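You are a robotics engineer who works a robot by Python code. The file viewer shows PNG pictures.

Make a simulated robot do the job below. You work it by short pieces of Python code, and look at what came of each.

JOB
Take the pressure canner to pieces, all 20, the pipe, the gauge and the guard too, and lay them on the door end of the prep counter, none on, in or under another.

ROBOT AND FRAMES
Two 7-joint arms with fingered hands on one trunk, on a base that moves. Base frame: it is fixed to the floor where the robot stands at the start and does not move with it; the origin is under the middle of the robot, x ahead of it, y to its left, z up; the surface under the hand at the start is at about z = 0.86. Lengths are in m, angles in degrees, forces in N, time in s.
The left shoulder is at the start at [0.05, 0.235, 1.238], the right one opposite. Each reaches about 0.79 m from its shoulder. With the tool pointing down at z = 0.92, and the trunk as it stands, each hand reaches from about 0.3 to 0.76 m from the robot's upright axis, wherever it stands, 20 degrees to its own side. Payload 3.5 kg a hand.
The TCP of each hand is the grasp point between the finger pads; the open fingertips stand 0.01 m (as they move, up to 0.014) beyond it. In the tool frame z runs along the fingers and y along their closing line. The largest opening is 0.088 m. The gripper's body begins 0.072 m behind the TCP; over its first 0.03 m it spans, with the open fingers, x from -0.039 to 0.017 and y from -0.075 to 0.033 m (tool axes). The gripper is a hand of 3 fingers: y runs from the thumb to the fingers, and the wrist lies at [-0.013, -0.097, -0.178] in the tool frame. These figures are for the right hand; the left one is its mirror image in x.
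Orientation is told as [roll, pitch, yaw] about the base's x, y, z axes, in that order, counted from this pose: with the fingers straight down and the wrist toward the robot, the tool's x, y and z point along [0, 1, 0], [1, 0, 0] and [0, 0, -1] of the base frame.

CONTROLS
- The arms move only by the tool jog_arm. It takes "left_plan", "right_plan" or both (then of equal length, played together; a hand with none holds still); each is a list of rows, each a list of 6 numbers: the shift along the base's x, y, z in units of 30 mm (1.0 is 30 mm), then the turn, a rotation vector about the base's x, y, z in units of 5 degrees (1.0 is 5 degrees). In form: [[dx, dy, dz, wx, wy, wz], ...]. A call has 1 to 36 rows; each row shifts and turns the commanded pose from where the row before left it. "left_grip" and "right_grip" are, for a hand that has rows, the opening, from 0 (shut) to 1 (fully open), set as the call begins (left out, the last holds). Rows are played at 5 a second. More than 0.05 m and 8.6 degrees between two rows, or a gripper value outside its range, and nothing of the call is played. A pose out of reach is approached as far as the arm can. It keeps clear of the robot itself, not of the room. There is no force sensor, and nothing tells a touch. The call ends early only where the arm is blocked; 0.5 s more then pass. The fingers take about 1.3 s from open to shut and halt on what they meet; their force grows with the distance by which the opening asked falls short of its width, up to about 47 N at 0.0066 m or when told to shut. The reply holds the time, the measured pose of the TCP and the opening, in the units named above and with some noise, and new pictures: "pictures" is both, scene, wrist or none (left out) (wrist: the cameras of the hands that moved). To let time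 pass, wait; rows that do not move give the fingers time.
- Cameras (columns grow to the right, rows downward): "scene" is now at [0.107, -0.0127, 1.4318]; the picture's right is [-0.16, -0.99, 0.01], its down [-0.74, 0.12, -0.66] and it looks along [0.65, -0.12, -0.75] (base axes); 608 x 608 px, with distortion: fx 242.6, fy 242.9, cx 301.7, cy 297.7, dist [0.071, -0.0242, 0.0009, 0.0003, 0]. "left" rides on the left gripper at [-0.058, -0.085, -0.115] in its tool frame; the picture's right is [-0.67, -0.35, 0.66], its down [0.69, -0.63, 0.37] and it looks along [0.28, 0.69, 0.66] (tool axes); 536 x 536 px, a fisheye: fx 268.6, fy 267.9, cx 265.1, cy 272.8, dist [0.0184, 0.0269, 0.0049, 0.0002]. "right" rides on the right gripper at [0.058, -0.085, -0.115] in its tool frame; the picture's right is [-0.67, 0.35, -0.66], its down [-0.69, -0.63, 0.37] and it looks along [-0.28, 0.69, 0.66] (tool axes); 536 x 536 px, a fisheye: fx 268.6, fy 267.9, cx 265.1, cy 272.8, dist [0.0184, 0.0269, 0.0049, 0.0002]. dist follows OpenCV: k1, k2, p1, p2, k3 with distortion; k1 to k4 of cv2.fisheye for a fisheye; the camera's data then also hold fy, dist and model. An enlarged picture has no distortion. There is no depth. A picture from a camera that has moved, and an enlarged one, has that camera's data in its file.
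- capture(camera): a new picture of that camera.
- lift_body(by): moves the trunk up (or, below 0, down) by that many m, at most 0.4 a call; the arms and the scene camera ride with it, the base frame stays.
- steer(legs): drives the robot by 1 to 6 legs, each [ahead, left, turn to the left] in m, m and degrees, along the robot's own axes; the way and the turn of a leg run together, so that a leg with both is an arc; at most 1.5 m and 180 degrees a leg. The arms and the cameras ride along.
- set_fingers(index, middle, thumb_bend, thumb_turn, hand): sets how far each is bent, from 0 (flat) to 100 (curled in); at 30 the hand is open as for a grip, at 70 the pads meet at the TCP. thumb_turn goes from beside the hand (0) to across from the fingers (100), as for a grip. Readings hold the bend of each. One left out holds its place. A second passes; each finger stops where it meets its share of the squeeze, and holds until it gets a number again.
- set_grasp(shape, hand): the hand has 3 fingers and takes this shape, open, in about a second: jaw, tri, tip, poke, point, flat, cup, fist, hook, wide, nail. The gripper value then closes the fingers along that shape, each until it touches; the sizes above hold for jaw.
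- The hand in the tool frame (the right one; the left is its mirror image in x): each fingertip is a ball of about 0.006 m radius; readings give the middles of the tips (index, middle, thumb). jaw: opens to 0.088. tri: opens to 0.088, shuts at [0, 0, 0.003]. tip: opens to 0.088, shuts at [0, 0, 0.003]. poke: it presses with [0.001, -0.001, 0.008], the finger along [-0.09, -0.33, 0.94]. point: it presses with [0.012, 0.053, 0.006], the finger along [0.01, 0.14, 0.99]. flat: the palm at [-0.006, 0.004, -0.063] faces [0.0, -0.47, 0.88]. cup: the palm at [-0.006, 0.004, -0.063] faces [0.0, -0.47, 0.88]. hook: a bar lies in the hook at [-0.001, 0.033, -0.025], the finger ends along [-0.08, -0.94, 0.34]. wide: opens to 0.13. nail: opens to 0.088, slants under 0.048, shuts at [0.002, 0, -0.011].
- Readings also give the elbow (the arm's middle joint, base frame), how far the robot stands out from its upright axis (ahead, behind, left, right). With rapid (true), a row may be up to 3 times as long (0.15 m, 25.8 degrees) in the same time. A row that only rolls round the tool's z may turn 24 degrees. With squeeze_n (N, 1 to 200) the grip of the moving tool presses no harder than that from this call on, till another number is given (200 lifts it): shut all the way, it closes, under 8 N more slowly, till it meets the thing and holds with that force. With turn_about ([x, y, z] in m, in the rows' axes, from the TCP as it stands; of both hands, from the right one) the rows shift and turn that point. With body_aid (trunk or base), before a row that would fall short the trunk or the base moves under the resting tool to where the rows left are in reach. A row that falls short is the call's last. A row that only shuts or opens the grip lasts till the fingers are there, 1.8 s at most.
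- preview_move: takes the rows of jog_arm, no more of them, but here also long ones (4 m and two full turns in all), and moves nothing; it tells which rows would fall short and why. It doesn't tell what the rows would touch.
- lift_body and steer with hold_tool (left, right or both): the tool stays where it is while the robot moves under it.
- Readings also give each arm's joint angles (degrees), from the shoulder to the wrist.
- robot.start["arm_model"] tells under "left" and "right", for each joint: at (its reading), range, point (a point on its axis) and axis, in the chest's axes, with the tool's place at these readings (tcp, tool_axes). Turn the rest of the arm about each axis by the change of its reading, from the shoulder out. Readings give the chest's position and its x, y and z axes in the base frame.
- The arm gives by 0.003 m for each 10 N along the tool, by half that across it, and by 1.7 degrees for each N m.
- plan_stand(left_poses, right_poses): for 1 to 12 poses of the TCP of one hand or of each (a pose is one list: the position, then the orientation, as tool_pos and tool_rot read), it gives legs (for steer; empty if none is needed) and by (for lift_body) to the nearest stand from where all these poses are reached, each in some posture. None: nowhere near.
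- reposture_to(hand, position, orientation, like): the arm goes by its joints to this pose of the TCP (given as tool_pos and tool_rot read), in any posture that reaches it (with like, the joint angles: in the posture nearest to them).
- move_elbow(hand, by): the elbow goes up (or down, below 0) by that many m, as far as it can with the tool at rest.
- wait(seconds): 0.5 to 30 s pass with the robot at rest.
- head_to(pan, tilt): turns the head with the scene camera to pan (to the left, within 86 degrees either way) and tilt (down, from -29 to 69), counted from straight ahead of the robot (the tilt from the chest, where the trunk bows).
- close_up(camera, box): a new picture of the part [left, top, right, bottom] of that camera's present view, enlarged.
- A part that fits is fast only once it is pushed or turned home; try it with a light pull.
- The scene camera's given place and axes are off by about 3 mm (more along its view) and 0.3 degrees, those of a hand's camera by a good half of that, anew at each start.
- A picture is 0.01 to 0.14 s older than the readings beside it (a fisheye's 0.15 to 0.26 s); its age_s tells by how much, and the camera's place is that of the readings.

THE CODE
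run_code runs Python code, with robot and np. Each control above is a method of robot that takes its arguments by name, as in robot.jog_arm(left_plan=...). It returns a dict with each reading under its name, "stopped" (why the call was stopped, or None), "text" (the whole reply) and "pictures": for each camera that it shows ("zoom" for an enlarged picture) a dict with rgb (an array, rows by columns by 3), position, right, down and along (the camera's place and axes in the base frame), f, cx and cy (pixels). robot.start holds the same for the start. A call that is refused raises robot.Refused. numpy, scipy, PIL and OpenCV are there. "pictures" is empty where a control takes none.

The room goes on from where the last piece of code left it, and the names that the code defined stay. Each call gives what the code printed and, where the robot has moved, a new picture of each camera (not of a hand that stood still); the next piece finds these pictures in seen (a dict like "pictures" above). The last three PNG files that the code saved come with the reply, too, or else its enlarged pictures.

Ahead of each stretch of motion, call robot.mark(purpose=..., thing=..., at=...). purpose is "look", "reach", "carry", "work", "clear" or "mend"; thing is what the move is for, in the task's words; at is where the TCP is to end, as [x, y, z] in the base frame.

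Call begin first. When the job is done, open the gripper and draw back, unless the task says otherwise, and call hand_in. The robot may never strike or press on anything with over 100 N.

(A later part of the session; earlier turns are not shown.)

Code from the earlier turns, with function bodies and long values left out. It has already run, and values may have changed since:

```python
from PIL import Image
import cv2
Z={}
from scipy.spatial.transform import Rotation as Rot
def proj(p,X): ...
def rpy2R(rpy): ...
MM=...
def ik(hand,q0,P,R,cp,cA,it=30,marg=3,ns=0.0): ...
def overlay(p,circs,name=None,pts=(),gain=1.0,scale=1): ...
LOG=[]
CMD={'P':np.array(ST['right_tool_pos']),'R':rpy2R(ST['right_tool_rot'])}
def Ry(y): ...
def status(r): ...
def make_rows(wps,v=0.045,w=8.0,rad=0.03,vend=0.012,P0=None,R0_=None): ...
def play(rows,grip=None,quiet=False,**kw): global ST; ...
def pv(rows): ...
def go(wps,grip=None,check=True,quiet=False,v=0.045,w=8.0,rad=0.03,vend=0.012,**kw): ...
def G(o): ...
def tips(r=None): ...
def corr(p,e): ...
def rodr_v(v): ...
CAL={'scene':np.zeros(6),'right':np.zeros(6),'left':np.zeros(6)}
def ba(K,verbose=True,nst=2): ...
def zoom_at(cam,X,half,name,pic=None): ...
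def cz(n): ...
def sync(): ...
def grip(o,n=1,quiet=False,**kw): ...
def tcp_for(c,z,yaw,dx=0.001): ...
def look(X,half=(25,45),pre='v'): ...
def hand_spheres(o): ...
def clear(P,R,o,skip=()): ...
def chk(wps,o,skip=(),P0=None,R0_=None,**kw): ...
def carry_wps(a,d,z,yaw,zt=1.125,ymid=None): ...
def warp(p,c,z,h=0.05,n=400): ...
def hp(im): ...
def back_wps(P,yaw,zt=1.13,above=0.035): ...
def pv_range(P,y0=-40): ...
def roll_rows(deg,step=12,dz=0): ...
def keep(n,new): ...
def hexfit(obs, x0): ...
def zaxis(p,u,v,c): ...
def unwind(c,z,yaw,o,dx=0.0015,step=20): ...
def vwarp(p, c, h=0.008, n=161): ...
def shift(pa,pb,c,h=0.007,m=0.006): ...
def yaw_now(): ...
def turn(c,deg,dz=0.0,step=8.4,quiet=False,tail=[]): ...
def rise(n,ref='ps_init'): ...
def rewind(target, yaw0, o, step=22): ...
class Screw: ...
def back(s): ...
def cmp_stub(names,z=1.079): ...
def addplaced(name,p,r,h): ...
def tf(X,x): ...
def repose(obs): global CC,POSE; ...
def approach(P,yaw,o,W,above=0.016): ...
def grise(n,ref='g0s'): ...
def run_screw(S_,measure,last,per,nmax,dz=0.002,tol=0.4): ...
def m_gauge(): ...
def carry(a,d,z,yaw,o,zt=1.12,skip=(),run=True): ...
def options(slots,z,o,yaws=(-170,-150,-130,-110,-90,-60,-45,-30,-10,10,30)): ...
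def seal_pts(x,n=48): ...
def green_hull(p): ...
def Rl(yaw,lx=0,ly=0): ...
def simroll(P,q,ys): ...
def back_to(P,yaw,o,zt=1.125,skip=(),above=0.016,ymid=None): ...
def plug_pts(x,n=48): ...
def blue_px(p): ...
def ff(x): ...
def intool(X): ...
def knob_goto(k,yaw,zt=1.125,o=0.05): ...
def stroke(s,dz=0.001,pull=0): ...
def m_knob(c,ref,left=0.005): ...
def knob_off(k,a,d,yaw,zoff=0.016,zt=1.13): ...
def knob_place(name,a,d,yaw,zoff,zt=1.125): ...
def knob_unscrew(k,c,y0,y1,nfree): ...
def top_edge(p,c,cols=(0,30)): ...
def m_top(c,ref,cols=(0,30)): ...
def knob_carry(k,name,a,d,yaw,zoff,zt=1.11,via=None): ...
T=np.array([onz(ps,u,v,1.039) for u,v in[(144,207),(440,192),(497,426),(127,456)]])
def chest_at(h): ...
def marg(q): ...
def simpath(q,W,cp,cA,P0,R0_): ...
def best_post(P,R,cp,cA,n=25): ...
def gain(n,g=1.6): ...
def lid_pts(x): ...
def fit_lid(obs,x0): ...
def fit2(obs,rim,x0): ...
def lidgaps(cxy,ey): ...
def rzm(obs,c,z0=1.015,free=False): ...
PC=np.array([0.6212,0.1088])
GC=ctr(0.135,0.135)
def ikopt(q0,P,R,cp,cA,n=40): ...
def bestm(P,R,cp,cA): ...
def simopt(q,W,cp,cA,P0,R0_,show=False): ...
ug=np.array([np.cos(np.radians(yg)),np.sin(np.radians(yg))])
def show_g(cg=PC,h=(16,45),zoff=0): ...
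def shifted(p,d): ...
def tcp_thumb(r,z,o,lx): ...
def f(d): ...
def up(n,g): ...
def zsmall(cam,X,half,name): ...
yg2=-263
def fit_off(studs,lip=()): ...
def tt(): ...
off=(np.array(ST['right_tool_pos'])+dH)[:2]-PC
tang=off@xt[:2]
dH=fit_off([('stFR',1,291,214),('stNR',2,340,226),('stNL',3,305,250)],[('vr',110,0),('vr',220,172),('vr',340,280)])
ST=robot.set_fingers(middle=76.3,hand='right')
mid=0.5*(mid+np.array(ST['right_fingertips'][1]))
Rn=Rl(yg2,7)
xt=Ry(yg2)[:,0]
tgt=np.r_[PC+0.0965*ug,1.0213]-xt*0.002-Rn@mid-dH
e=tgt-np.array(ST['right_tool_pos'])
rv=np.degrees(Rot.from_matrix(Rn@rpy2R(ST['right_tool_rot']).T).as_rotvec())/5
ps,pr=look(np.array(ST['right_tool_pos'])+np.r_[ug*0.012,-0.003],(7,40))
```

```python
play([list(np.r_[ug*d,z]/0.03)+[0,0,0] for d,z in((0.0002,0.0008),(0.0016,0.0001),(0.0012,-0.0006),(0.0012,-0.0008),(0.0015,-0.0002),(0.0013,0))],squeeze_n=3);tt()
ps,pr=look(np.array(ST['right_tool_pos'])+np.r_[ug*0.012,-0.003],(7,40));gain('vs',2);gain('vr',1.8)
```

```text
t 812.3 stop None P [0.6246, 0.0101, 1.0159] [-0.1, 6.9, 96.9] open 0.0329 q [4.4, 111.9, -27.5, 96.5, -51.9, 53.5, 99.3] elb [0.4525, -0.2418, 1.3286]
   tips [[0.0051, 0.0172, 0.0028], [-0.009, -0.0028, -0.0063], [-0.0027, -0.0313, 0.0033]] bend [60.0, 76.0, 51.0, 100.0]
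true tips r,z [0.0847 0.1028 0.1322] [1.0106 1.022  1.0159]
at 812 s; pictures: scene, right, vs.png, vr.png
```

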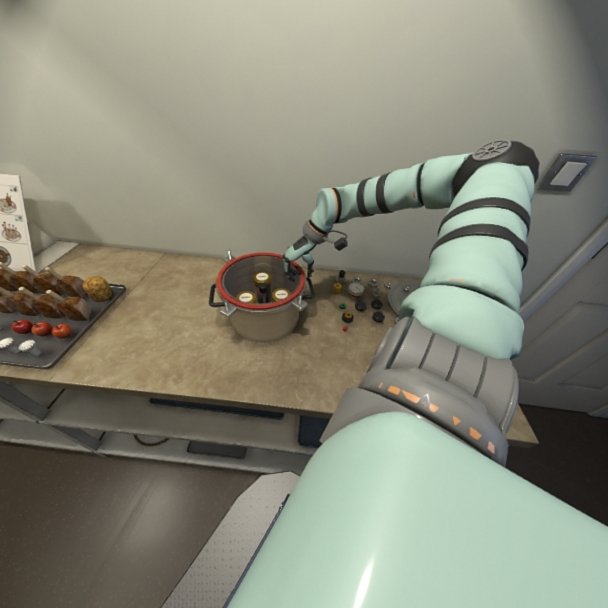

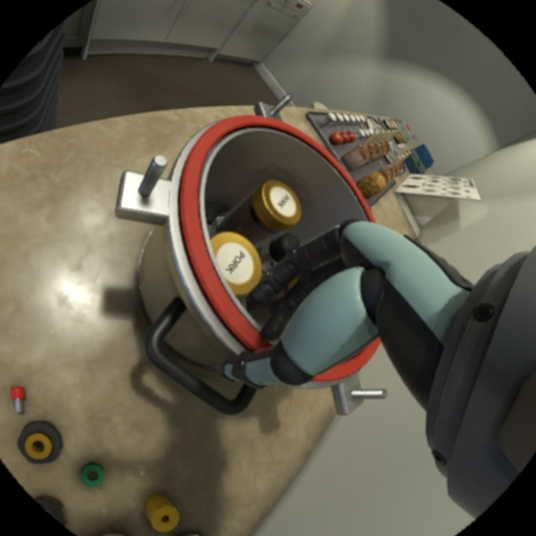

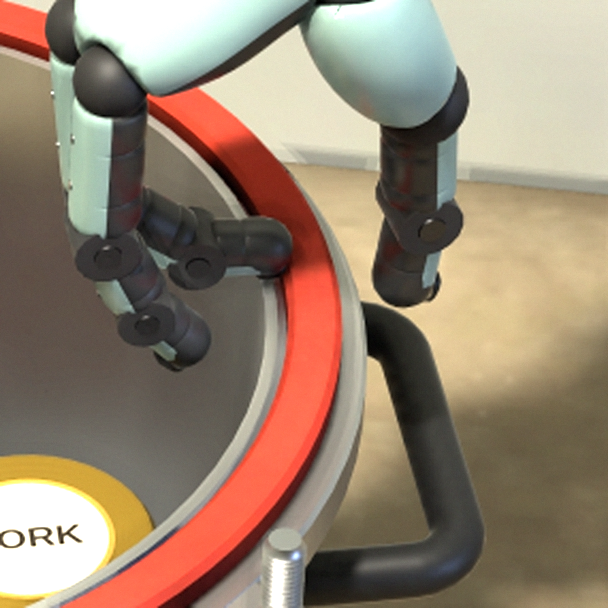

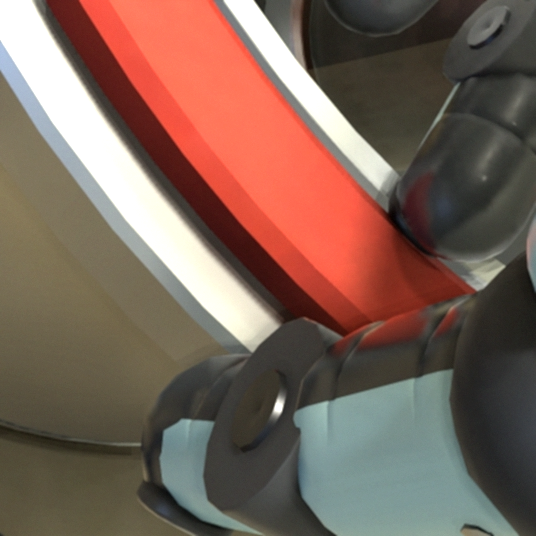

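```python
keep('vs','ga');keep('vr','gb')
play([list(np.r_[ug*d,z]/0.03)+[0,0,0] for d,z in((0.0006,-0.0005),(0.001,-0.0002),(0.001,0))]);tt()
ps,pr=look(np.array(ST['right_tool_pos'])+np.r_[ug*0.012,-0.003],(7,40));gain('vs',2);gain('vr',1.8)
```

```text
t 813.3 stop None P [0.6236, 0.0072, 1.0153] [-0.1, 6.9, 97.0] open 0.0329 q [4.1, 112.6, -28.0, 96.5, -50.4, 53.2, 98.2] elb [0.4519, -0.2431, 1.3322]
   tips [[0.0051, 0.0172, 0.0028], [-0.0094, -0.0038, -0.0061], [-0.0027, -0.0313, 0.0033]] bend [60.0, 76.0, 51.0, 100.0]
true tips r,z [0.0877 0.1065 0.135 ] [1.01   1.0214 1.0153]
at 813 s; pictures: scene, vs.png, vr.png
```

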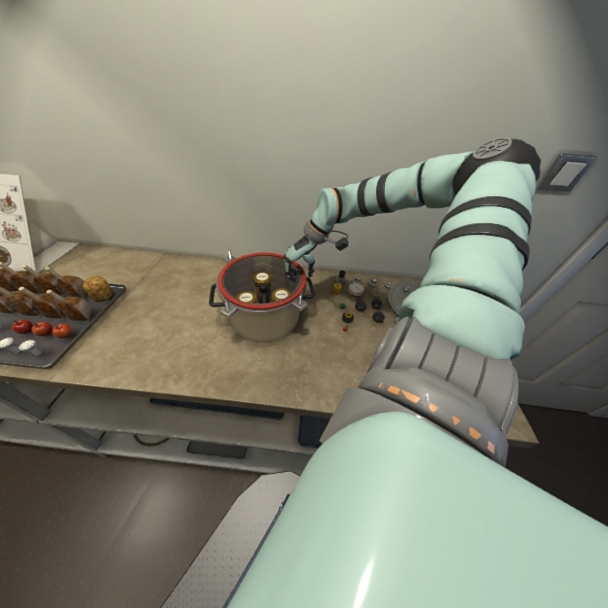

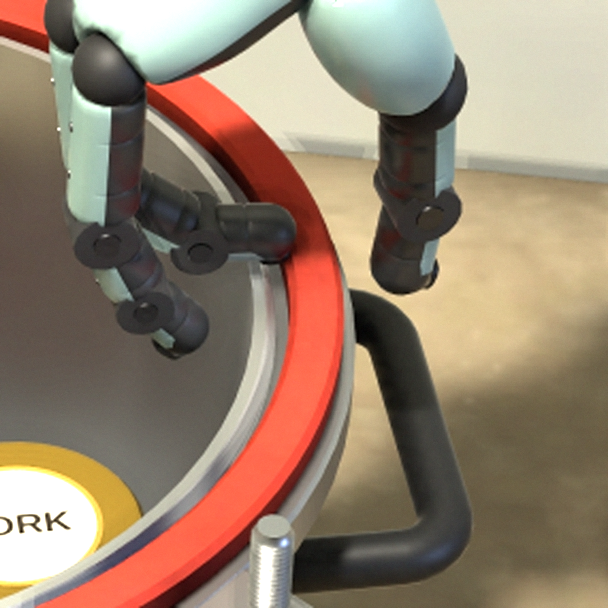

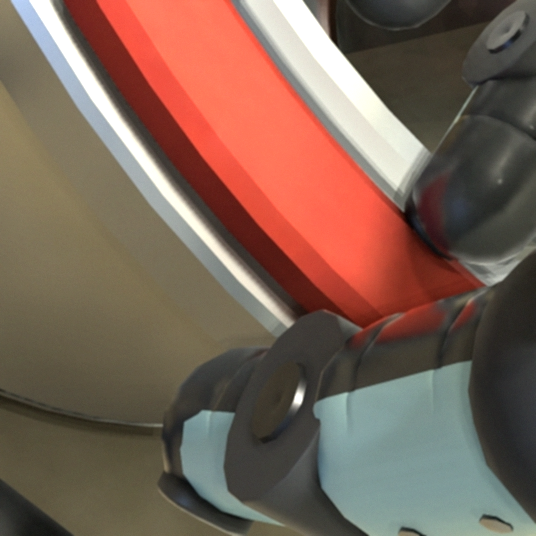

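```python
ST=robot.set_fingers(thumb_bend=64,hand='right');print(ST['right_fingertips'],ST['right_bend'])
ST=robot.wait(seconds=0.6);status(ST);tt()
ps,pr=look(np.array(ST['right_tool_pos'])+np.r_[ug*0.012,-0.003],(7,40));gain('vs',2);gain('vr',1.8)
```

```text
[[0.0051, 0.0172, 0.0028], [-0.0094, -0.0038, -0.0061], [-0.0027, -0.0228, 0.0032]] [60.0, 76.0, 58.0, 100.0]
t 815.1 stop None P [0.6236, 0.0068, 1.0155] [-0.1, 7.0, 97.0] open 0.0237 q [4.1, 112.6, -28.0, 96.5, -50.4, 53.2, 98.1] elb [0.4519, -0.2431, 1.3322]
   tips [[0.0051, 0.0172, 0.0028], [-0.0094, -0.0038, -0.0061], [-0.0027, -0.0228, 0.0032]] bend [60.0, 76.0, 59.0, 100.0]
true tips r,z [0.0881 0.1069 0.127 ] [1.0101 1.0216 1.0146]
at 815 s; pictures: scene, right, vs.png, vr.png
```

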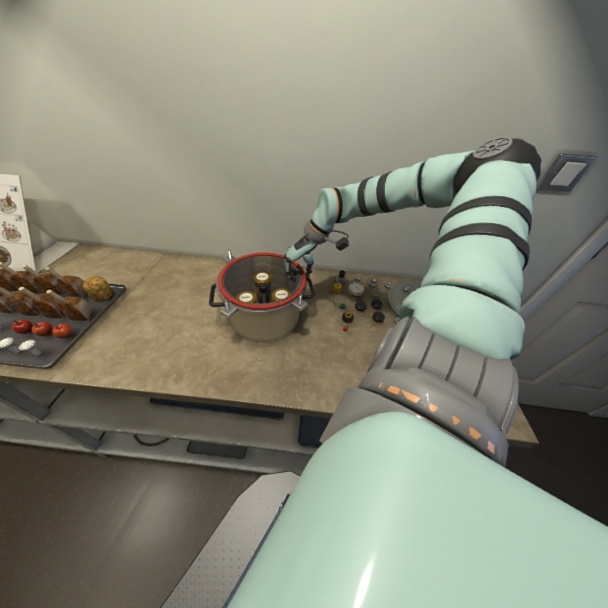

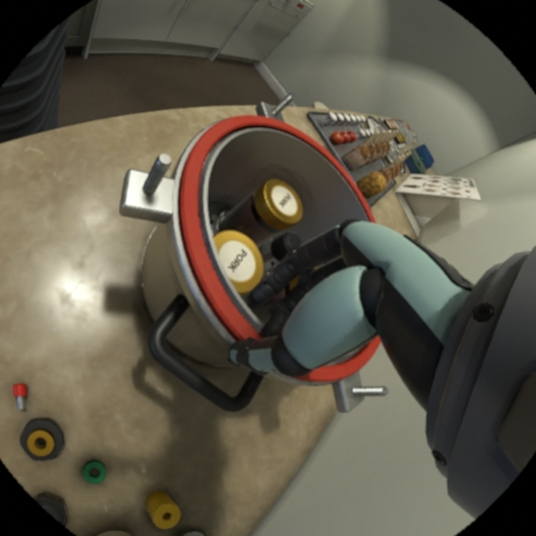

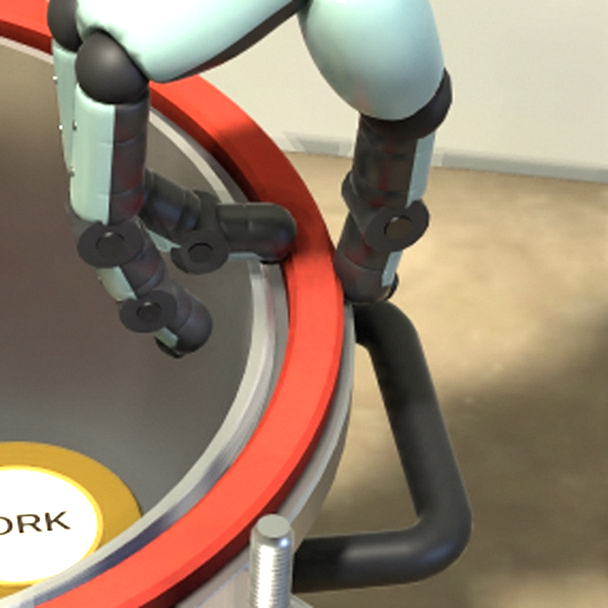

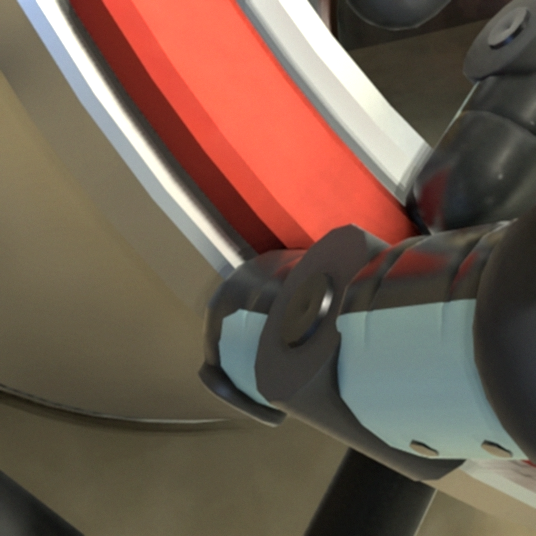

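```python
robot.mark(purpose='work',thing='gasket',at=list(np.array(ST['right_tool_pos'])+[0,0,0.007]))
Pm=np.array(ST['right_tool_pos']);Rm=rpy2R(ST['right_tool_rot']);nl=Pm+Rm@np.array([-0.009,-0.008,0.001])
dR=Rl(yg2,9.5)@Rl(yg2,7).T;e=(nl+dR@(Pm-nl))-Pm;rv=np.degrees(Rot.from_matrix(dR).as_rotvec())/5
rows=[list((e*f+[0,0,z])/0.03)+list(rv*f) for f,z in((0.5,0),(0.5,0.0003),(0,0.0008),(0,0.0012),(0,0.0014),(0,0.0014),(0,0.001))]
play(rows);tt()
ps,pr=look(np.array(ST['right_tool_pos'])+np.r_[ug*0.012,-0.003],(7,40));gain('vs',2);gain('vr',1.8)
```

```text
t 816.8 stop None P [0.6246, 0.0064, 1.0202] [-0.1, 9.6, 97.0] open 0.0219 q [4.9, 112.0, -26.3, 96.7, -56.7, 56.1, 102.4] elb [0.455, -0.2391, 1.3269]
   tips [[0.0051, 0.0172, 0.0028], [-0.0094, -0.0038, -0.0061], [-0.0015, -0.0198, 0.0039]] bend [60.0, 76.0, 65.0, 100.0]
true tips r,z [0.0887 0.1072 0.1247] [1.0141 1.0264 1.0192]
at 817 s; pictures: scene, right, vs.png, vr.png
```

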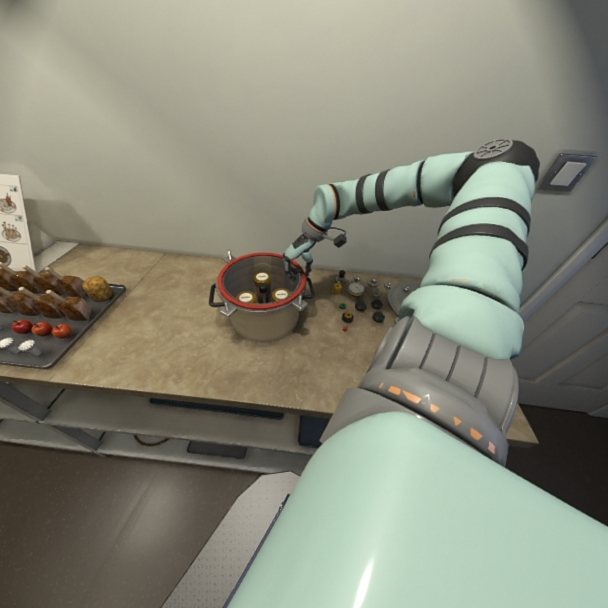

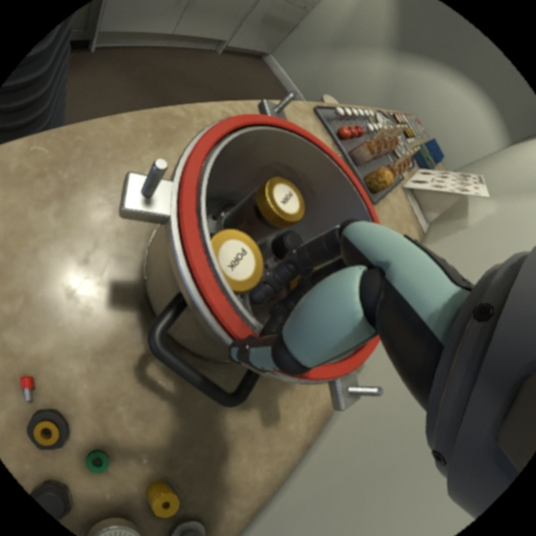

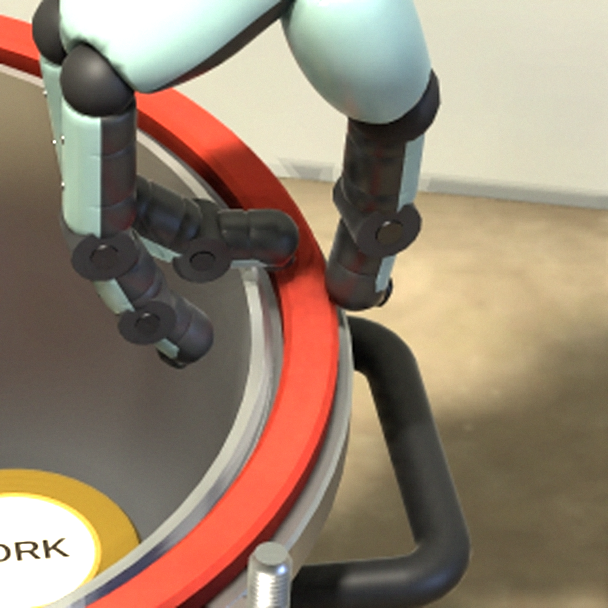

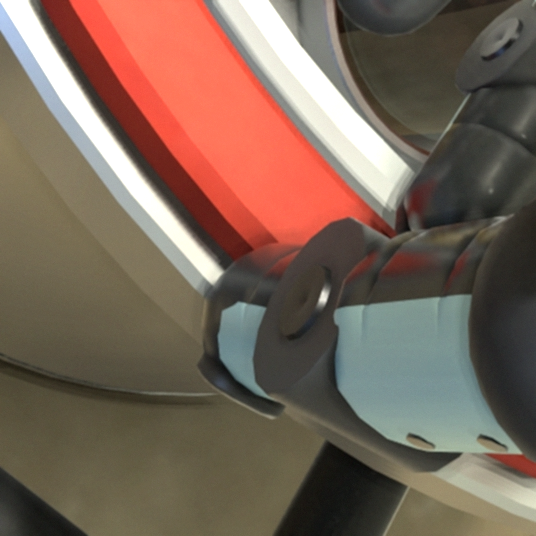

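```python
robot.mark(purpose='mend',thing='gasket',at=list(np.array(ST['right_tool_pos'])-[0,0,0.005]))
ST=robot.set_fingers(thumb_bend=56,hand='right');print(ST['right_fingertips'],ST['right_bend'])
mid=np.array([-0.009,-0.0033,-0.0062]);Rn=Rl(yg2,16)
def tcp_mid(r,z): return np.r_[PC+r*ug,z]-xt*0.004-Rn@mid-dH
Pm=np.array(ST['right_tool_pos']);rv=np.degrees(Rot.from_matrix(Rn@rpy2R(ST['right_tool_rot']).T).as_rotvec())/5
A=[Pm,0.5*(Pm+tcp_mid(0.1015,1.025)),tcp_mid(0.1015,1.025),tcp_mid(0.1015,1.0225),tcp_mid(0.102,1.0212),tcp_mid(0.1035,1.0208),tcp_mid(0.1045,1.0208)]
rows=[list((A[i+1]-A[i])/0.03)+list(rv*(0.5 if i<2 else 0)) for i in range(len(A)-1)];print(np.round(np.diff(A,axis=0)*1000,1))
play(rows,squeeze_n=4);tt()
ps,pr=look(np.array(ST['right_tool_pos'])+np.r_[ug*0.012,-0.003],(7,40));gain('vs',2);gain('vr',1.8)
```

```text
[[0.0051, 0.0172, 0.0028], [-0.0094, -0.0038, -0.0061], [-0.0027, -0.023, 0.0037]] [60.0, 76.0, 57.0, 100.0]
[[ 0.5  2.3 -0.8]
 [ 0.5  2.3 -0.8]
 [ 0.   0.  -2.5]
 [ 0.1 -0.5 -1.3]
 [ 0.2 -1.5 -0.4]
 [ 0.1 -1.   0. ]]
t 819.2 stop None P [0.625, 0.0081, 1.0154] [0.2, 15.7, 97.0] open 0.0255 q [9.4, 105.9, -23.7, 96.5, -76.1, 65.9, 111.9] elb [0.4624, -0.2438, 1.3031]
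   tips [[0.0051, 0.0172, 0.0028], [-0.0094, -0.0038, -0.0061], [-0.0009, -0.0237, 0.0031]] bend [60.0, 76.0, 57.0, 100.0]
true tips r,z [0.0877 0.1048 0.1265] [1.0076 1.0218 1.0184]
at 819 s; pictures: scene, right, vs.png, vr.png
```

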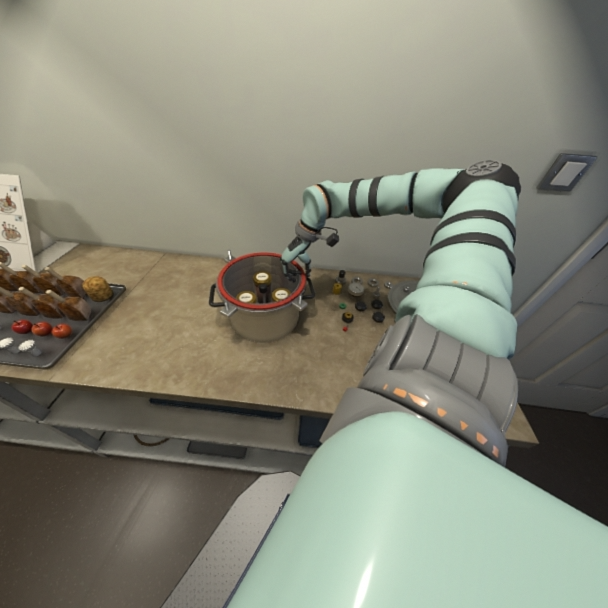

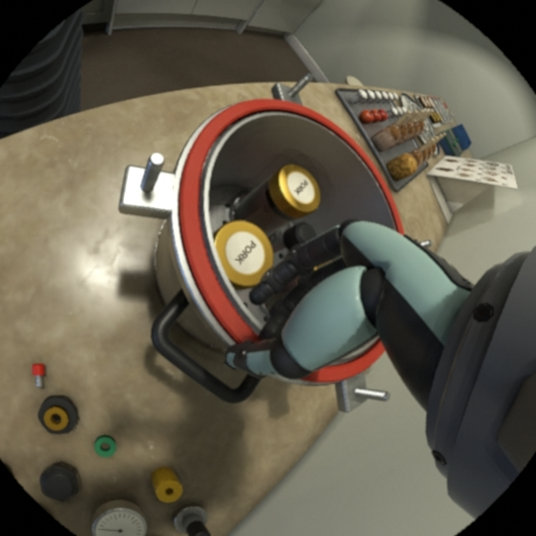

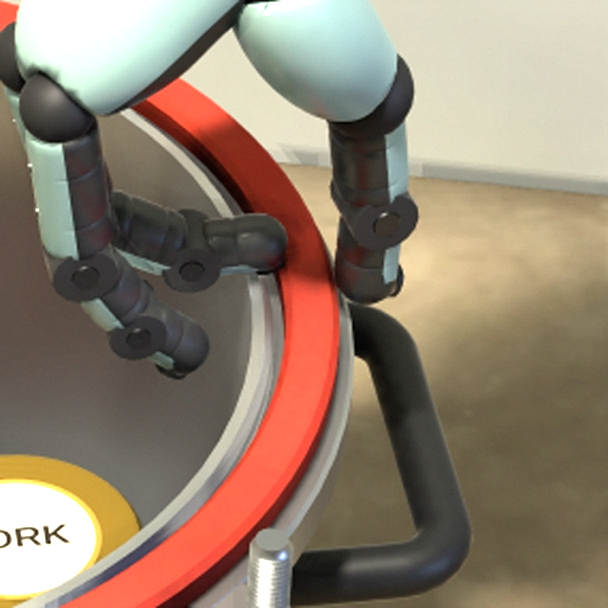

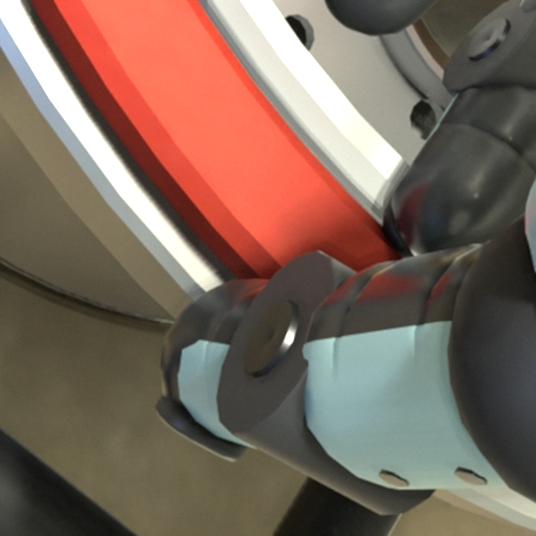

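```python
keep('vs','ga');keep('vr','gc')
play([[0,0,-0.0008/0.03,0,0,0]],quiet=True)
ST=robot.set_fingers(thumb_bend=67,hand='right');status(ST);tt()
ps,pr=look(np.array(ST['right_tool_pos'])+np.r_[ug*0.012,-0.003],(7,40));gain('vs',2);gain('vr',1.8)
```

```text
t 820.7 stop None P [0.6251, 0.0088, 1.0145] [0.2, 15.7, 97.0] open 0.0243 q [9.5, 105.7, -23.7, 96.5, -76.4, 66.0, 112.0] elb [0.46, -0.2423, 1.2997]
   tips [[0.0051, 0.0172, 0.0028], [-0.0092, -0.004, -0.0058], [-0.0013, -0.0218, 0.0035]] bend [60.0, 76.0, 59.0, 100.0]
true tips r,z [0.087  0.1044 0.1241] [1.0067 1.0207 1.0166]
at 821 s; pictures: scene, vs.png, vr.png
```

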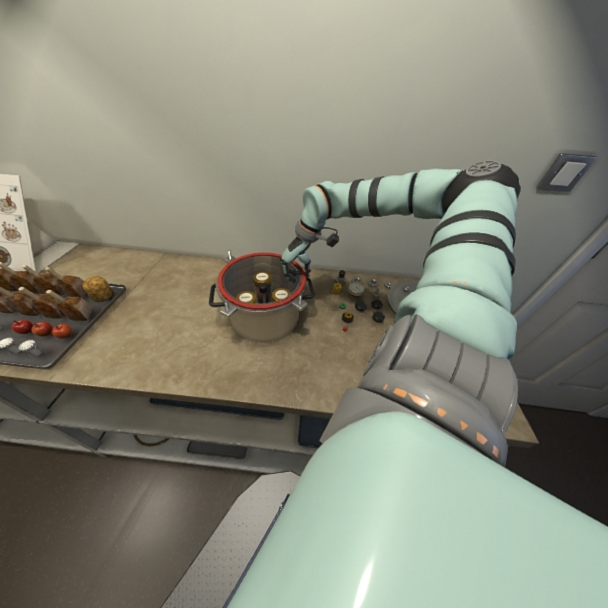

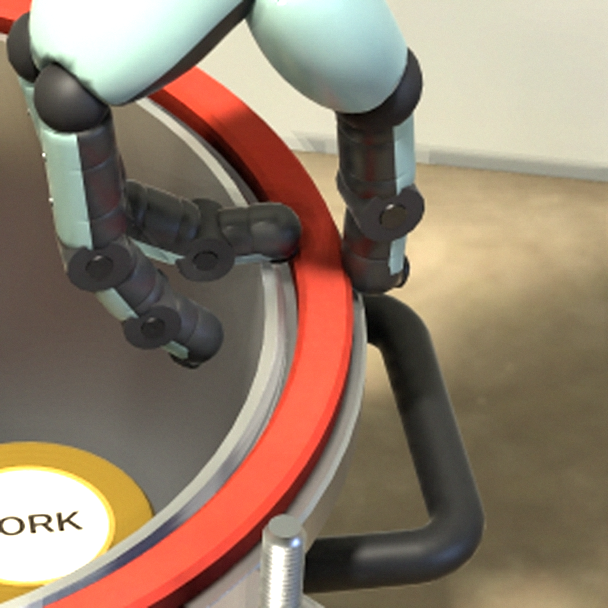

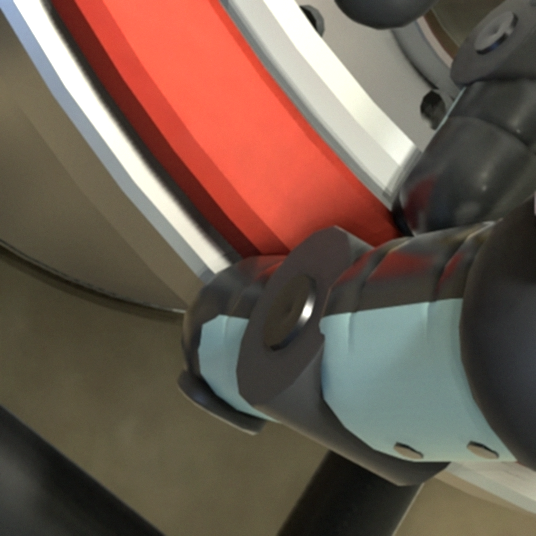

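```python
def gap(name):
    p=cz(name);out=[]
    for az in(-105,-112):
        a=np.radians(az);rr=np.arange(0.096,0.124,0.0001);X=np.c_[PC[0]+rr*np.cos(a),PC[1]+rr*np.sin(a),np.full(len(rr),1.0167)]
        uv=proj(p,X).astype(np.float32);c=cv2.remap(p['rgb'],uv[None,:,0],uv[None,:,1],cv2.INTER_LINEAR)[0].astype(float)
        red=np.where((c[:,0]>2.1*c[:,1])&(c[:,0]>0.6*c[:,0].max()))[0];out.append((rr[red[0]].round(4),rr[red[-1]].round(4)))
    return [(float(a),float(b)) for a,b in out]
keep('vs','gb');print(gap('ga'),gap('gb'))
play([list(np.r_[-ug*0.0006,0.0001]/0.03)+[0,0,0]]*2+[[0]*6]);tt()
ps,pr=look(np.array(ST['right_tool_pos'])+np.r_[ug*0.012,-0.003],(7,40));print(gap('vs'));gain('vs',2);gain('vr',1.8)
```

```text
[(0.1067, 0.1175), (0.1066, 0.1174)] [(0.1067, 0.1176), (0.1067, 0.1174)]
t 821.4 stop None P [0.6254, 0.0092, 1.0148] [0.3, 15.7, 97.0] open 0.0241 q [9.8, 105.5, -23.7, 96.4, -76.7, 66.2, 112.2] elb [0.4625, -0.2436, 1.3015]
   tips [[0.0051, 0.0172, 0.0028], [-0.0088, -0.0058, -0.0059], [-0.0013, -0.0218, 0.0035]] bend [60.0, 76.0, 59.0, 100.0]
true tips r,z [0.0866 0.1058 0.1237] [1.007  1.0215 1.0169]
[(0.106, 0.1169), (0.106, 0.1169)]
at 821 s; pictures: scene, vs.png, vr.png
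```

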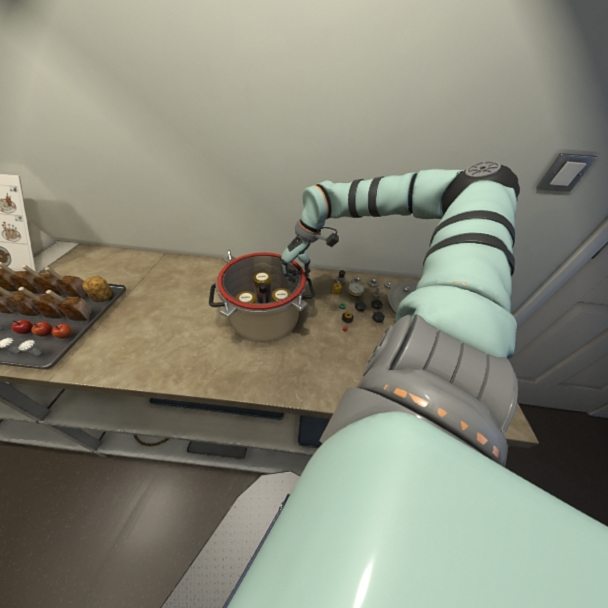

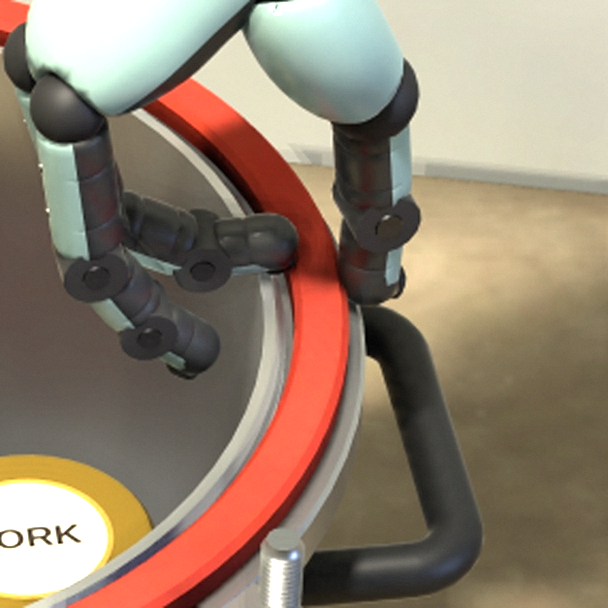

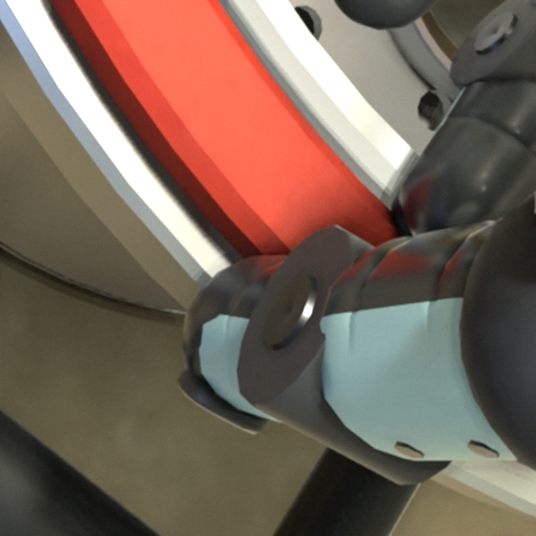

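```python
robot.mark(purpose='work',thing='gasket',at=list(np.array(ST['right_tool_pos'])+[0,0,0.009]))
play([[0,0,z/0.03,0,0,0] for z in(0.0005,0.0008,0.001,0.001,0.001)]);tt()
ps,pr=look(np.array(ST['right_tool_pos'])+np.r_[ug*0.012,-0.003],(7,40));print(gap('vs'));gain('vs',2);gain('vr',1.8)
```

```text
t 822.7 stop None P [0.6253, 0.0095, 1.0187] [0.3, 15.7, 97.0] open 0.0231 q [10.2, 105.7, -23.5, 96.4, -76.8, 66.9, 112.2] elb [0.463, -0.2427, 1.3011]
   tips [[0.0051, 0.0172, 0.0028], [-0.0088, -0.0058, -0.0059], [-0.0021, -0.0216, 0.0019]] bend [60.0, 76.0, 65.0, 100.0]
true tips r,z [0.0863 0.1055 0.1228] [1.0109 1.0254 1.0222]
[(0.1043, 0.115), (0.1042, 0.115)]
at 823 s; pictures: scene, right, vs.png, vr.png
```

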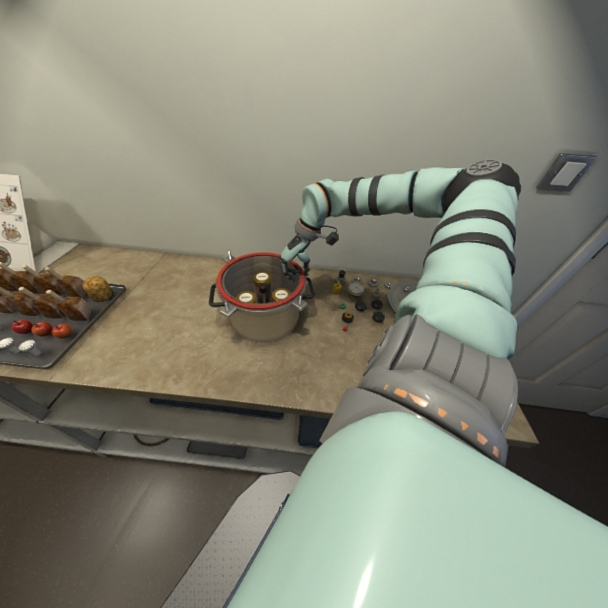

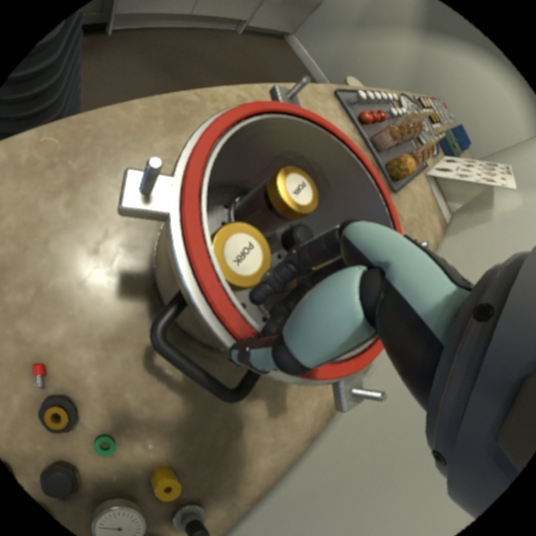

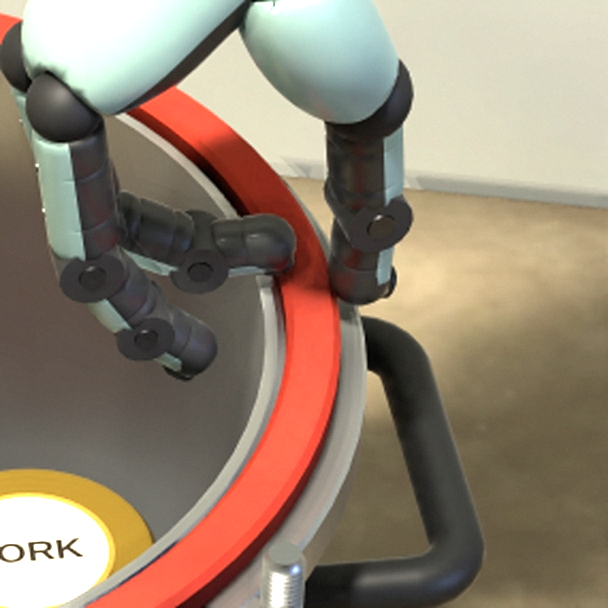

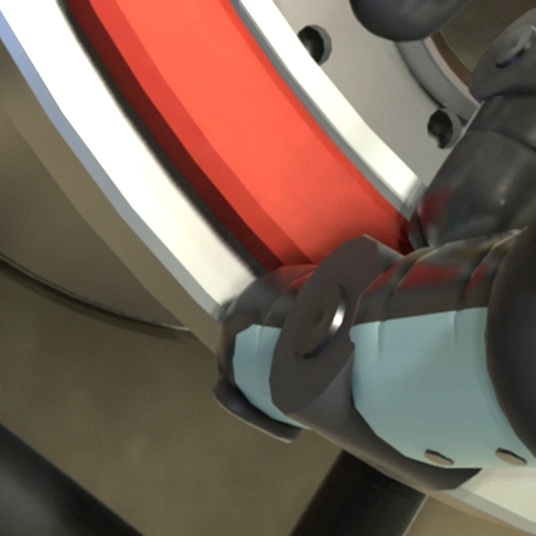

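```python
rgL=MM['left']['rg'];print(rgL.tolist(),CAL.keys())
def margH(h,q): r_=MM[h]['rg'];return np.minimum(q-r_[:,0],r_[:,1]-q)
def simH(hand,q,W,cp,cA,P0,R0_):
    rows,_,_=make_rows(W,P0=P0,R0_=R0_,v=0.03,w=6);P=np.array(P0);R=R0_;okall=True;mm=np.full(7,999.)
    for row in rows:
        P=P+np.array(row[:3])*0.03;R=Rot.from_rotvec(np.radians(np.array(row[3:])*5)).as_matrix()@R
        q,ok=ik(hand,q,P,R,cp,cA);okall&=ok;mm=np.minimum(mm,margH(hand,q))
    return q,okall,mm.round(0)
qL=np.array(ST['left_joint angles']);qR=np.array(ST['right_joint angles'])
for h in(10,15,20):
    cp,cA,Rz,o=chest_at(h);PL=o+Rz@(np.array(ST['left_tool_pos'])-o);RL=Rz@rpy2R(ST['left_tool_rot'])
    print(h,'left rides to',PL.round(3))
    for yl,lx in((-60,0),(-40,0),(-40,-10),(-20,0),(-60,-15)):
        Rl_=Rl(yl,lx);Pl=np.r_[PC-0.122*ug,1.0175]-Rl_@np.array([0,-0.03,0.003])
        q,ok,mm=simH('left',qL,[(Pl+[0,0,0.06],Rl_),(Pl,Rl_)],cp,cA,PL,RL);print('   ',yl,lx,ok,q.round(0),mm)
    q=qR.copy()
    for hh in np.linspace(51.8,h,12):
        cp,cA,_,_=chest_at(hh);q,m_=ikopt(q,np.array(ST['right_tool_pos'])+[0,0,0.02],Rl(yg2,3),cp,cA,2)
    print('    right',m_,q.round(0))
    for yp in(-263,-230,-200,-170):
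        up_=np.array([np.cos(np.radians(yp)),np.sin(np.radians(yp))]);Pp=np.r_[GC-0.1112*up_,0.872]
        P0=np.array(ST['right_tool_pos'])+[0,0,0.02]
        q2,ok,mm=simopt(q,[(P0+[0,0,0.05],yg2),(Pp+[0,0,0.15],yp),(Pp,yp)],cp,cA,P0,Rl(yg2,3));print('      place',yp,Pp.round(3),ok,q2.round(0),mm)
```

```text
[[-66.0, 170.0], [-23.0, 147.0], [-147.0, 147.0], [2.0, 144.0], [-164.0, 164.0], [-164.0, 164.0], [-172.0, 172.0]] dict_keys(['scene', 'right', 'left'])
10 left rides to [0.404 0.355 1.24 ]
    -60 0 True [ 76.  18. -30.  37. 100. -89. -24.] [ 91.  41. 110.  28.  48.  51.  83.]
    -40 0 True [ 72.  23. -35.  51.  89. -80.   1.] [ 93.  46. 109.  28.  49.  51.  82.]
    -40 -10 True [ 65.  26. -32.  61.  86. -71.  -2.] [ 93.  49. 110.  28.  49.  52.  82.]
    -20 0 True [ 71.  26. -42.  59.  77. -76.  29.] [ 92.  49. 105.  28.  49.  50.  80.]
    -60 -15 True [ 67.  22. -23.  48. 105. -82. -30.] [ 94.  45. 111.  27.  49.  52.  83.]
    right 41 [ 87.  37. -76.  43. -81.  86.  86.]
      place -263 [ 0.422 -0.495  0.872] True [ 34.  81. -66.  46. -66.  99.  18.] [81. 48. 72. 42. 82. 55. 83.]
      place -230 [ 0.48  -0.47   0.872] False [  58.   57. -103.    9.  -76.  129.  -30.] [81. 61. 44.  7. 77. 27. 86.]
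      place -200 [ 0.513 -0.423  0.872] False [  64.   45. -125.    3.  -75.  134.  -54.] [81. 61. 22.  1. 65. 21. 86.]
      place -170 [ 0.518 -0.366  0.872] True [  70.   55. -101.   41. -107.  119.  -45.] [77. 61. 34. 39. 55. 29. 86.]
15 left rides to [0.374 0.389 1.24 ]
    -60 0 False [ 84.   9. -26.  20.  97. -86. -34.] [ 79.  31. 110.   9.  48.  51.  82.]
    -40 0 True [ 78.  14. -35.  37.  89. -77.  -8.] [ 89.  37. 109.  28.  48.  51.  81.]
    -40 -10 True [ 70.  18. -33.  51.  87. -70.  -8.] [ 93.  41. 109.  28.  49.  51.  81.]
    -20 0 True [ 76.  17. -43.  48.  77. -73.  22.] [ 90.  40. 104.  28.  48.  50.  80.]
    -60 -15 True [ 75.  14. -23.  33. 106. -81. -39.] [ 93.  37. 110.  27.  49.  52.  82.]
    right 53 [ 83.  47. -74.  55. -81.  82.  93.]
      place -263 [ 0.422 -0.495  0.872] True [ 21.  87. -59.  50. -60.  97.  17.] [55. 46. 74. 48. 81. 55. 79.]
      place -230 [ 0.48  -0.47   0.872] False [ 51.  64. -94.  14. -80. 128. -30.] [85. 57. 50. 12. 78. 34. 80.]
      place -200 [ 0.513 -0.423  0.872] False [ 59.  55. -98.  11. -99. 132. -51.] [85. 68. 37.  9. 65. 29. 80.]
      place -170 [ 0.518 -0.366  0.872] True [  66.   65.  -97.   51. -106.  116.  -40.] [78. 70. 37. 49. 55. 31. 80.]
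20 left rides to [0.341 0.42  1.24 ]
    -60 0 False [ 92.   0. -17.   5.  88. -83. -43.] [ 73.  23. 109.   3.  48.  51.  82.]
    -40 0 False [ 92.  -0. -32.   5.  93. -70. -28.] [ 73.  23. 109.   3.  48.  51.  81.]
    -40 -10 True [ 77.  10. -32.  37.  90. -67. -17.] [ 90.  33. 109.  27.  49.  51.  81.]
    -20 0 True [ 83.   7. -43.  32.  79. -68.  12.] [ 84.  30. 104.  28.  48.  50.  79.]
    -60 -15 False [ 88.   3. -14.   5. 102. -79. -55.] [ 78.  26. 110.   3.  49.  52.  82.]
    right 63 [ 79.  57. -71.  65. -82.  80.  97.]
      place -263 [ 0.422 -0.495  0.872] True [ -2.  87. -34.  52. -64.  97.  17.] [36. 55. 77. 50. 67. 41. 75.]
      place -230 [ 0.48  -0.47   0.872] True [ 42.  75. -84.  26. -78. 121. -23.] [89. 49. 58. 24. 80. 37. 75.]
      place -200 [ 0.513 -0.423  0.872] True [ 54.  70. -92.  33. -92. 121. -37.] [89. 59. 42. 31. 67. 31. 75.]
      place -170 [ 0.518 -0.366  0.872] True [  61.   74.  -93.   58. -105.  113.  -36.] [81. 61. 39. 56. 55. 32. 75.]
at 823 s; pictures: none, as the robot has not moved
```

```python
sync();Rn=Rl(yg2,7)
Ph=np.r_[PC+0.127*ug,1.040]-xt*0.001-Rn@np.array([0,-0.0125,0.0025])-dH
robot.mark(purpose='mend',thing='gasket',at=list(Ph))
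go([(CMD['P']+[0,0,0.012],None),(Ph,Rn)],rad=0.008,grip=G(0.013),squeeze_n=12,quiet=True)
r=robot.steer(legs=[[0,0,-36.8]],hold_tool='right');ST=r;status(r);print(r['robot x, y, heading'],r['left_tool_pos'],r['left_tool_rot'])
print([l for l in r['text'].split('\n') if ':' not in l or 'short' in l or 'bump' in l])
ST=robot.head_to(pan=-10,tilt=42)
```

```text
t 829.5 stop None P [0.6344, 0.0004, 1.0404] [0.0, 7.5, 97.0] open 0.0115 q [76.4, 43.4, -53.8, 53.5, -107.6, 96.6, 90.9] elb [0.4101, -0.2264, 1.2099]
   tips [[0.0049, 0.013, 0.0034], [-0.0096, 0.0124, 0.0035], [-0.0003, -0.0137, 0.003]] bend [64.0, 64.0, 66.0, 100.0]
[0.008, 0.0316, 15.3] [0.3701, 0.3914, 1.2395] [-0.1, 0.1, 15.3]
[]
at 831 s; pictures: scene, right, left
```

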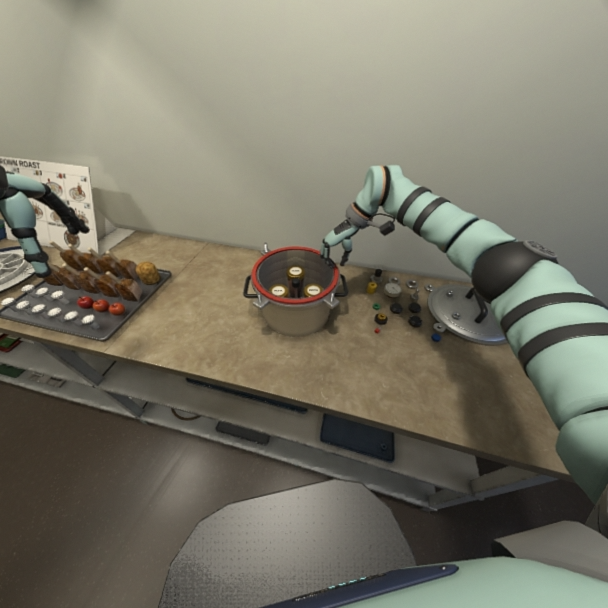

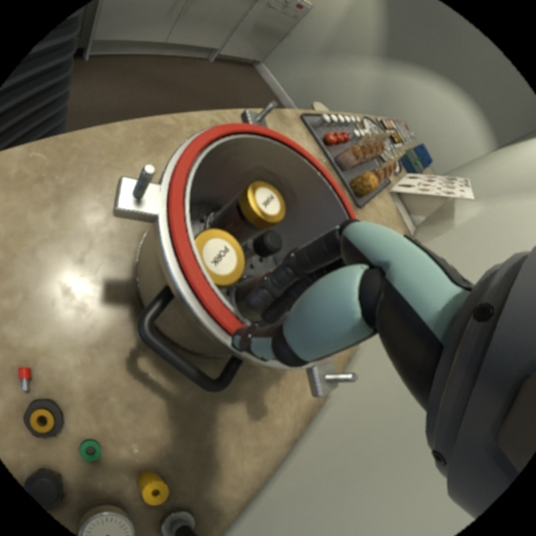

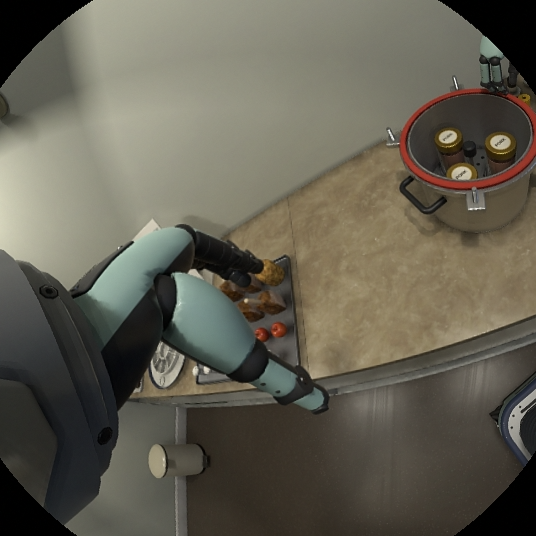

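```python
sync()
CL={'P':np.array(ST['left_tool_pos']),'R':rpy2R(ST['left_tool_rot'])}
def playL(rows,grip=None,**kw):
    global ST
    a=dict(left_plan=[[float(x) for x in r] for r in rows],**kw)
    if grip is not None: a['left_grip']=float(grip)
    r=robot.jog_arm(**a);ST=r;LOG.append(r)
    for row in rows:
        CL['P']=CL['P']+np.array(row[:3])*0.03;CL['R']=Rot.from_rotvec(np.radians(np.array(row[3:])*5)).as_matrix()@CL['R']
    print('t',r['time_s'],r['stopped'],'L',r['left_tool_pos'],r['left_tool_rot'],r['left_opening'],r['left_fingertips'],r['left_joint angles'],[l for l in r['text'].split('\n') if 'reach' in l])
    return r
def tipsL(): return np.array(ST['left_fingertips'])@rpy2R(ST['left_tool_rot']).T+np.array(ST['left_tool_pos'])
p=zoom_at('scene',np.r_[PC,1.02],58,'pot3');overlay(p,[(PC,0.1003,1.015),(PC,0.1205,1.011)],'pot3',list(T)+list(tips()),gain=1.6);print(proj(p,T))
RLs=Rl(-50,-12);PLs=np.r_[PC-0.130*ug,1.033]-RLs@np.array([0,-0.026,0.003])
WL=[(PLs+[-0.03,0.03,0.07],RLs),(PLs+[0,0,0.025],RLs),(PLs,RLs)]
rowsL,_,_=make_rows(WL,P0=CL['P'],R0_=CL['R'],vend=0.008);print(len(rowsL),robot.preview_move(left_plan=rowsL)['text'].split('\n')[0])
```

```text
[[149.5694 156.3577]
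 [460.3875 153.5173]
 [503.8317 412.8923]
 [114.8845 418.0732]]
13 every row is in reach
at 831 s; pictures: scene, pot3.png
```

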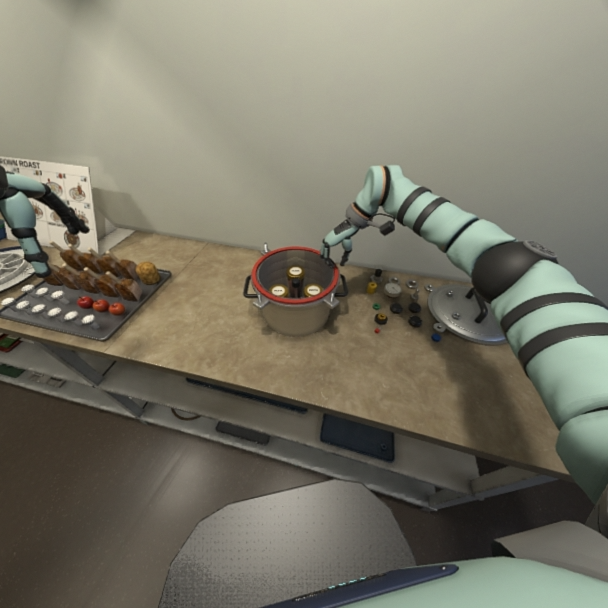

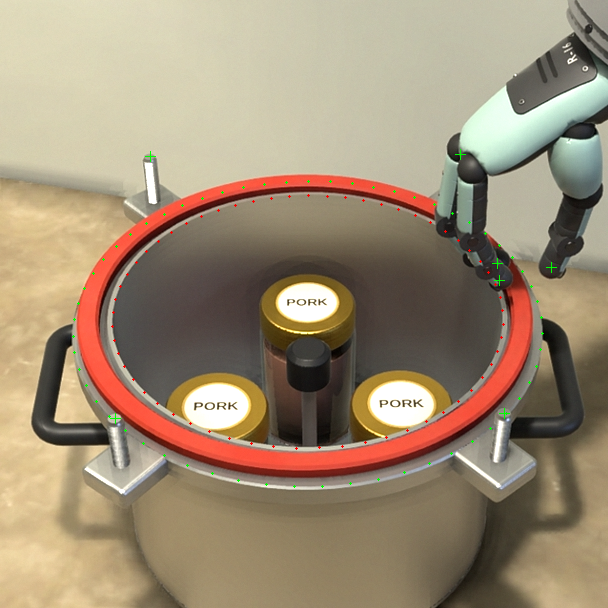

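```python
robot.mark(purpose='reach',thing='gasket',at=list(PLs-[0,0,0.015]))
playL(rowsL,grip=G(0.04))
out=[]
for i in range(4):
    zoom_at('left',np.r_[T[i][:2],1.03],45,'L%d'%i) if np.all(np.abs(proj(corr(robot.capture(camera='left')['pictures']['left'],CAL['left']),T[i])[0]-268)<255) else None
for i in range(4):
    if 'L%d'%i in Z: print(i,proj(cz('L%d'%i),T[i]).round(1));out.append(up('L%d'%i,1.4))
for i,n in((1,'stFR'),(2,'stNR'),(3,'stNL')):
    zoom_at('right',np.r_[T[i][:2],1.03],45,n);print(n,proj(cz(n),T[i]).round(1))
Image.fromarray(np.hstack(out)).save('wp.png');Image.fromarray(np.hstack([up(n,1.3) for n in('stFR','stNR','stNL')])).save('cmp.png')
p=zoom_at('scene',np.r_[PC-0.112*ug,1.025],12,'vs');overlay(p,[],'vs',tipsL(),gain=1.8);
```

```text
t 834.8 None L [0.6203, 0.2178, 1.0433] [0.0, -12.1, -49.9] 0.0408 [[-0.0052, 0.0272, 0.0032], [0.0084, 0.0262, 0.0028], [0.0007, -0.0267, 0.0017]] [71.3, 18.9, -28.4, 49.5, 97.4, -76.9, -19.0] []
0 [[227.4 232.9]]
1 [[235.9 265. ]]
2 [[194.8 301.8]]
3 [[189.8 257.2]]
stFR [[298.3 247.2]]
stNR [[334.9 264.3]]
stNL [[300.  268.7]]
at 835 s; pictures: scene, left, stNL.png, cmp.png, vs.png
```

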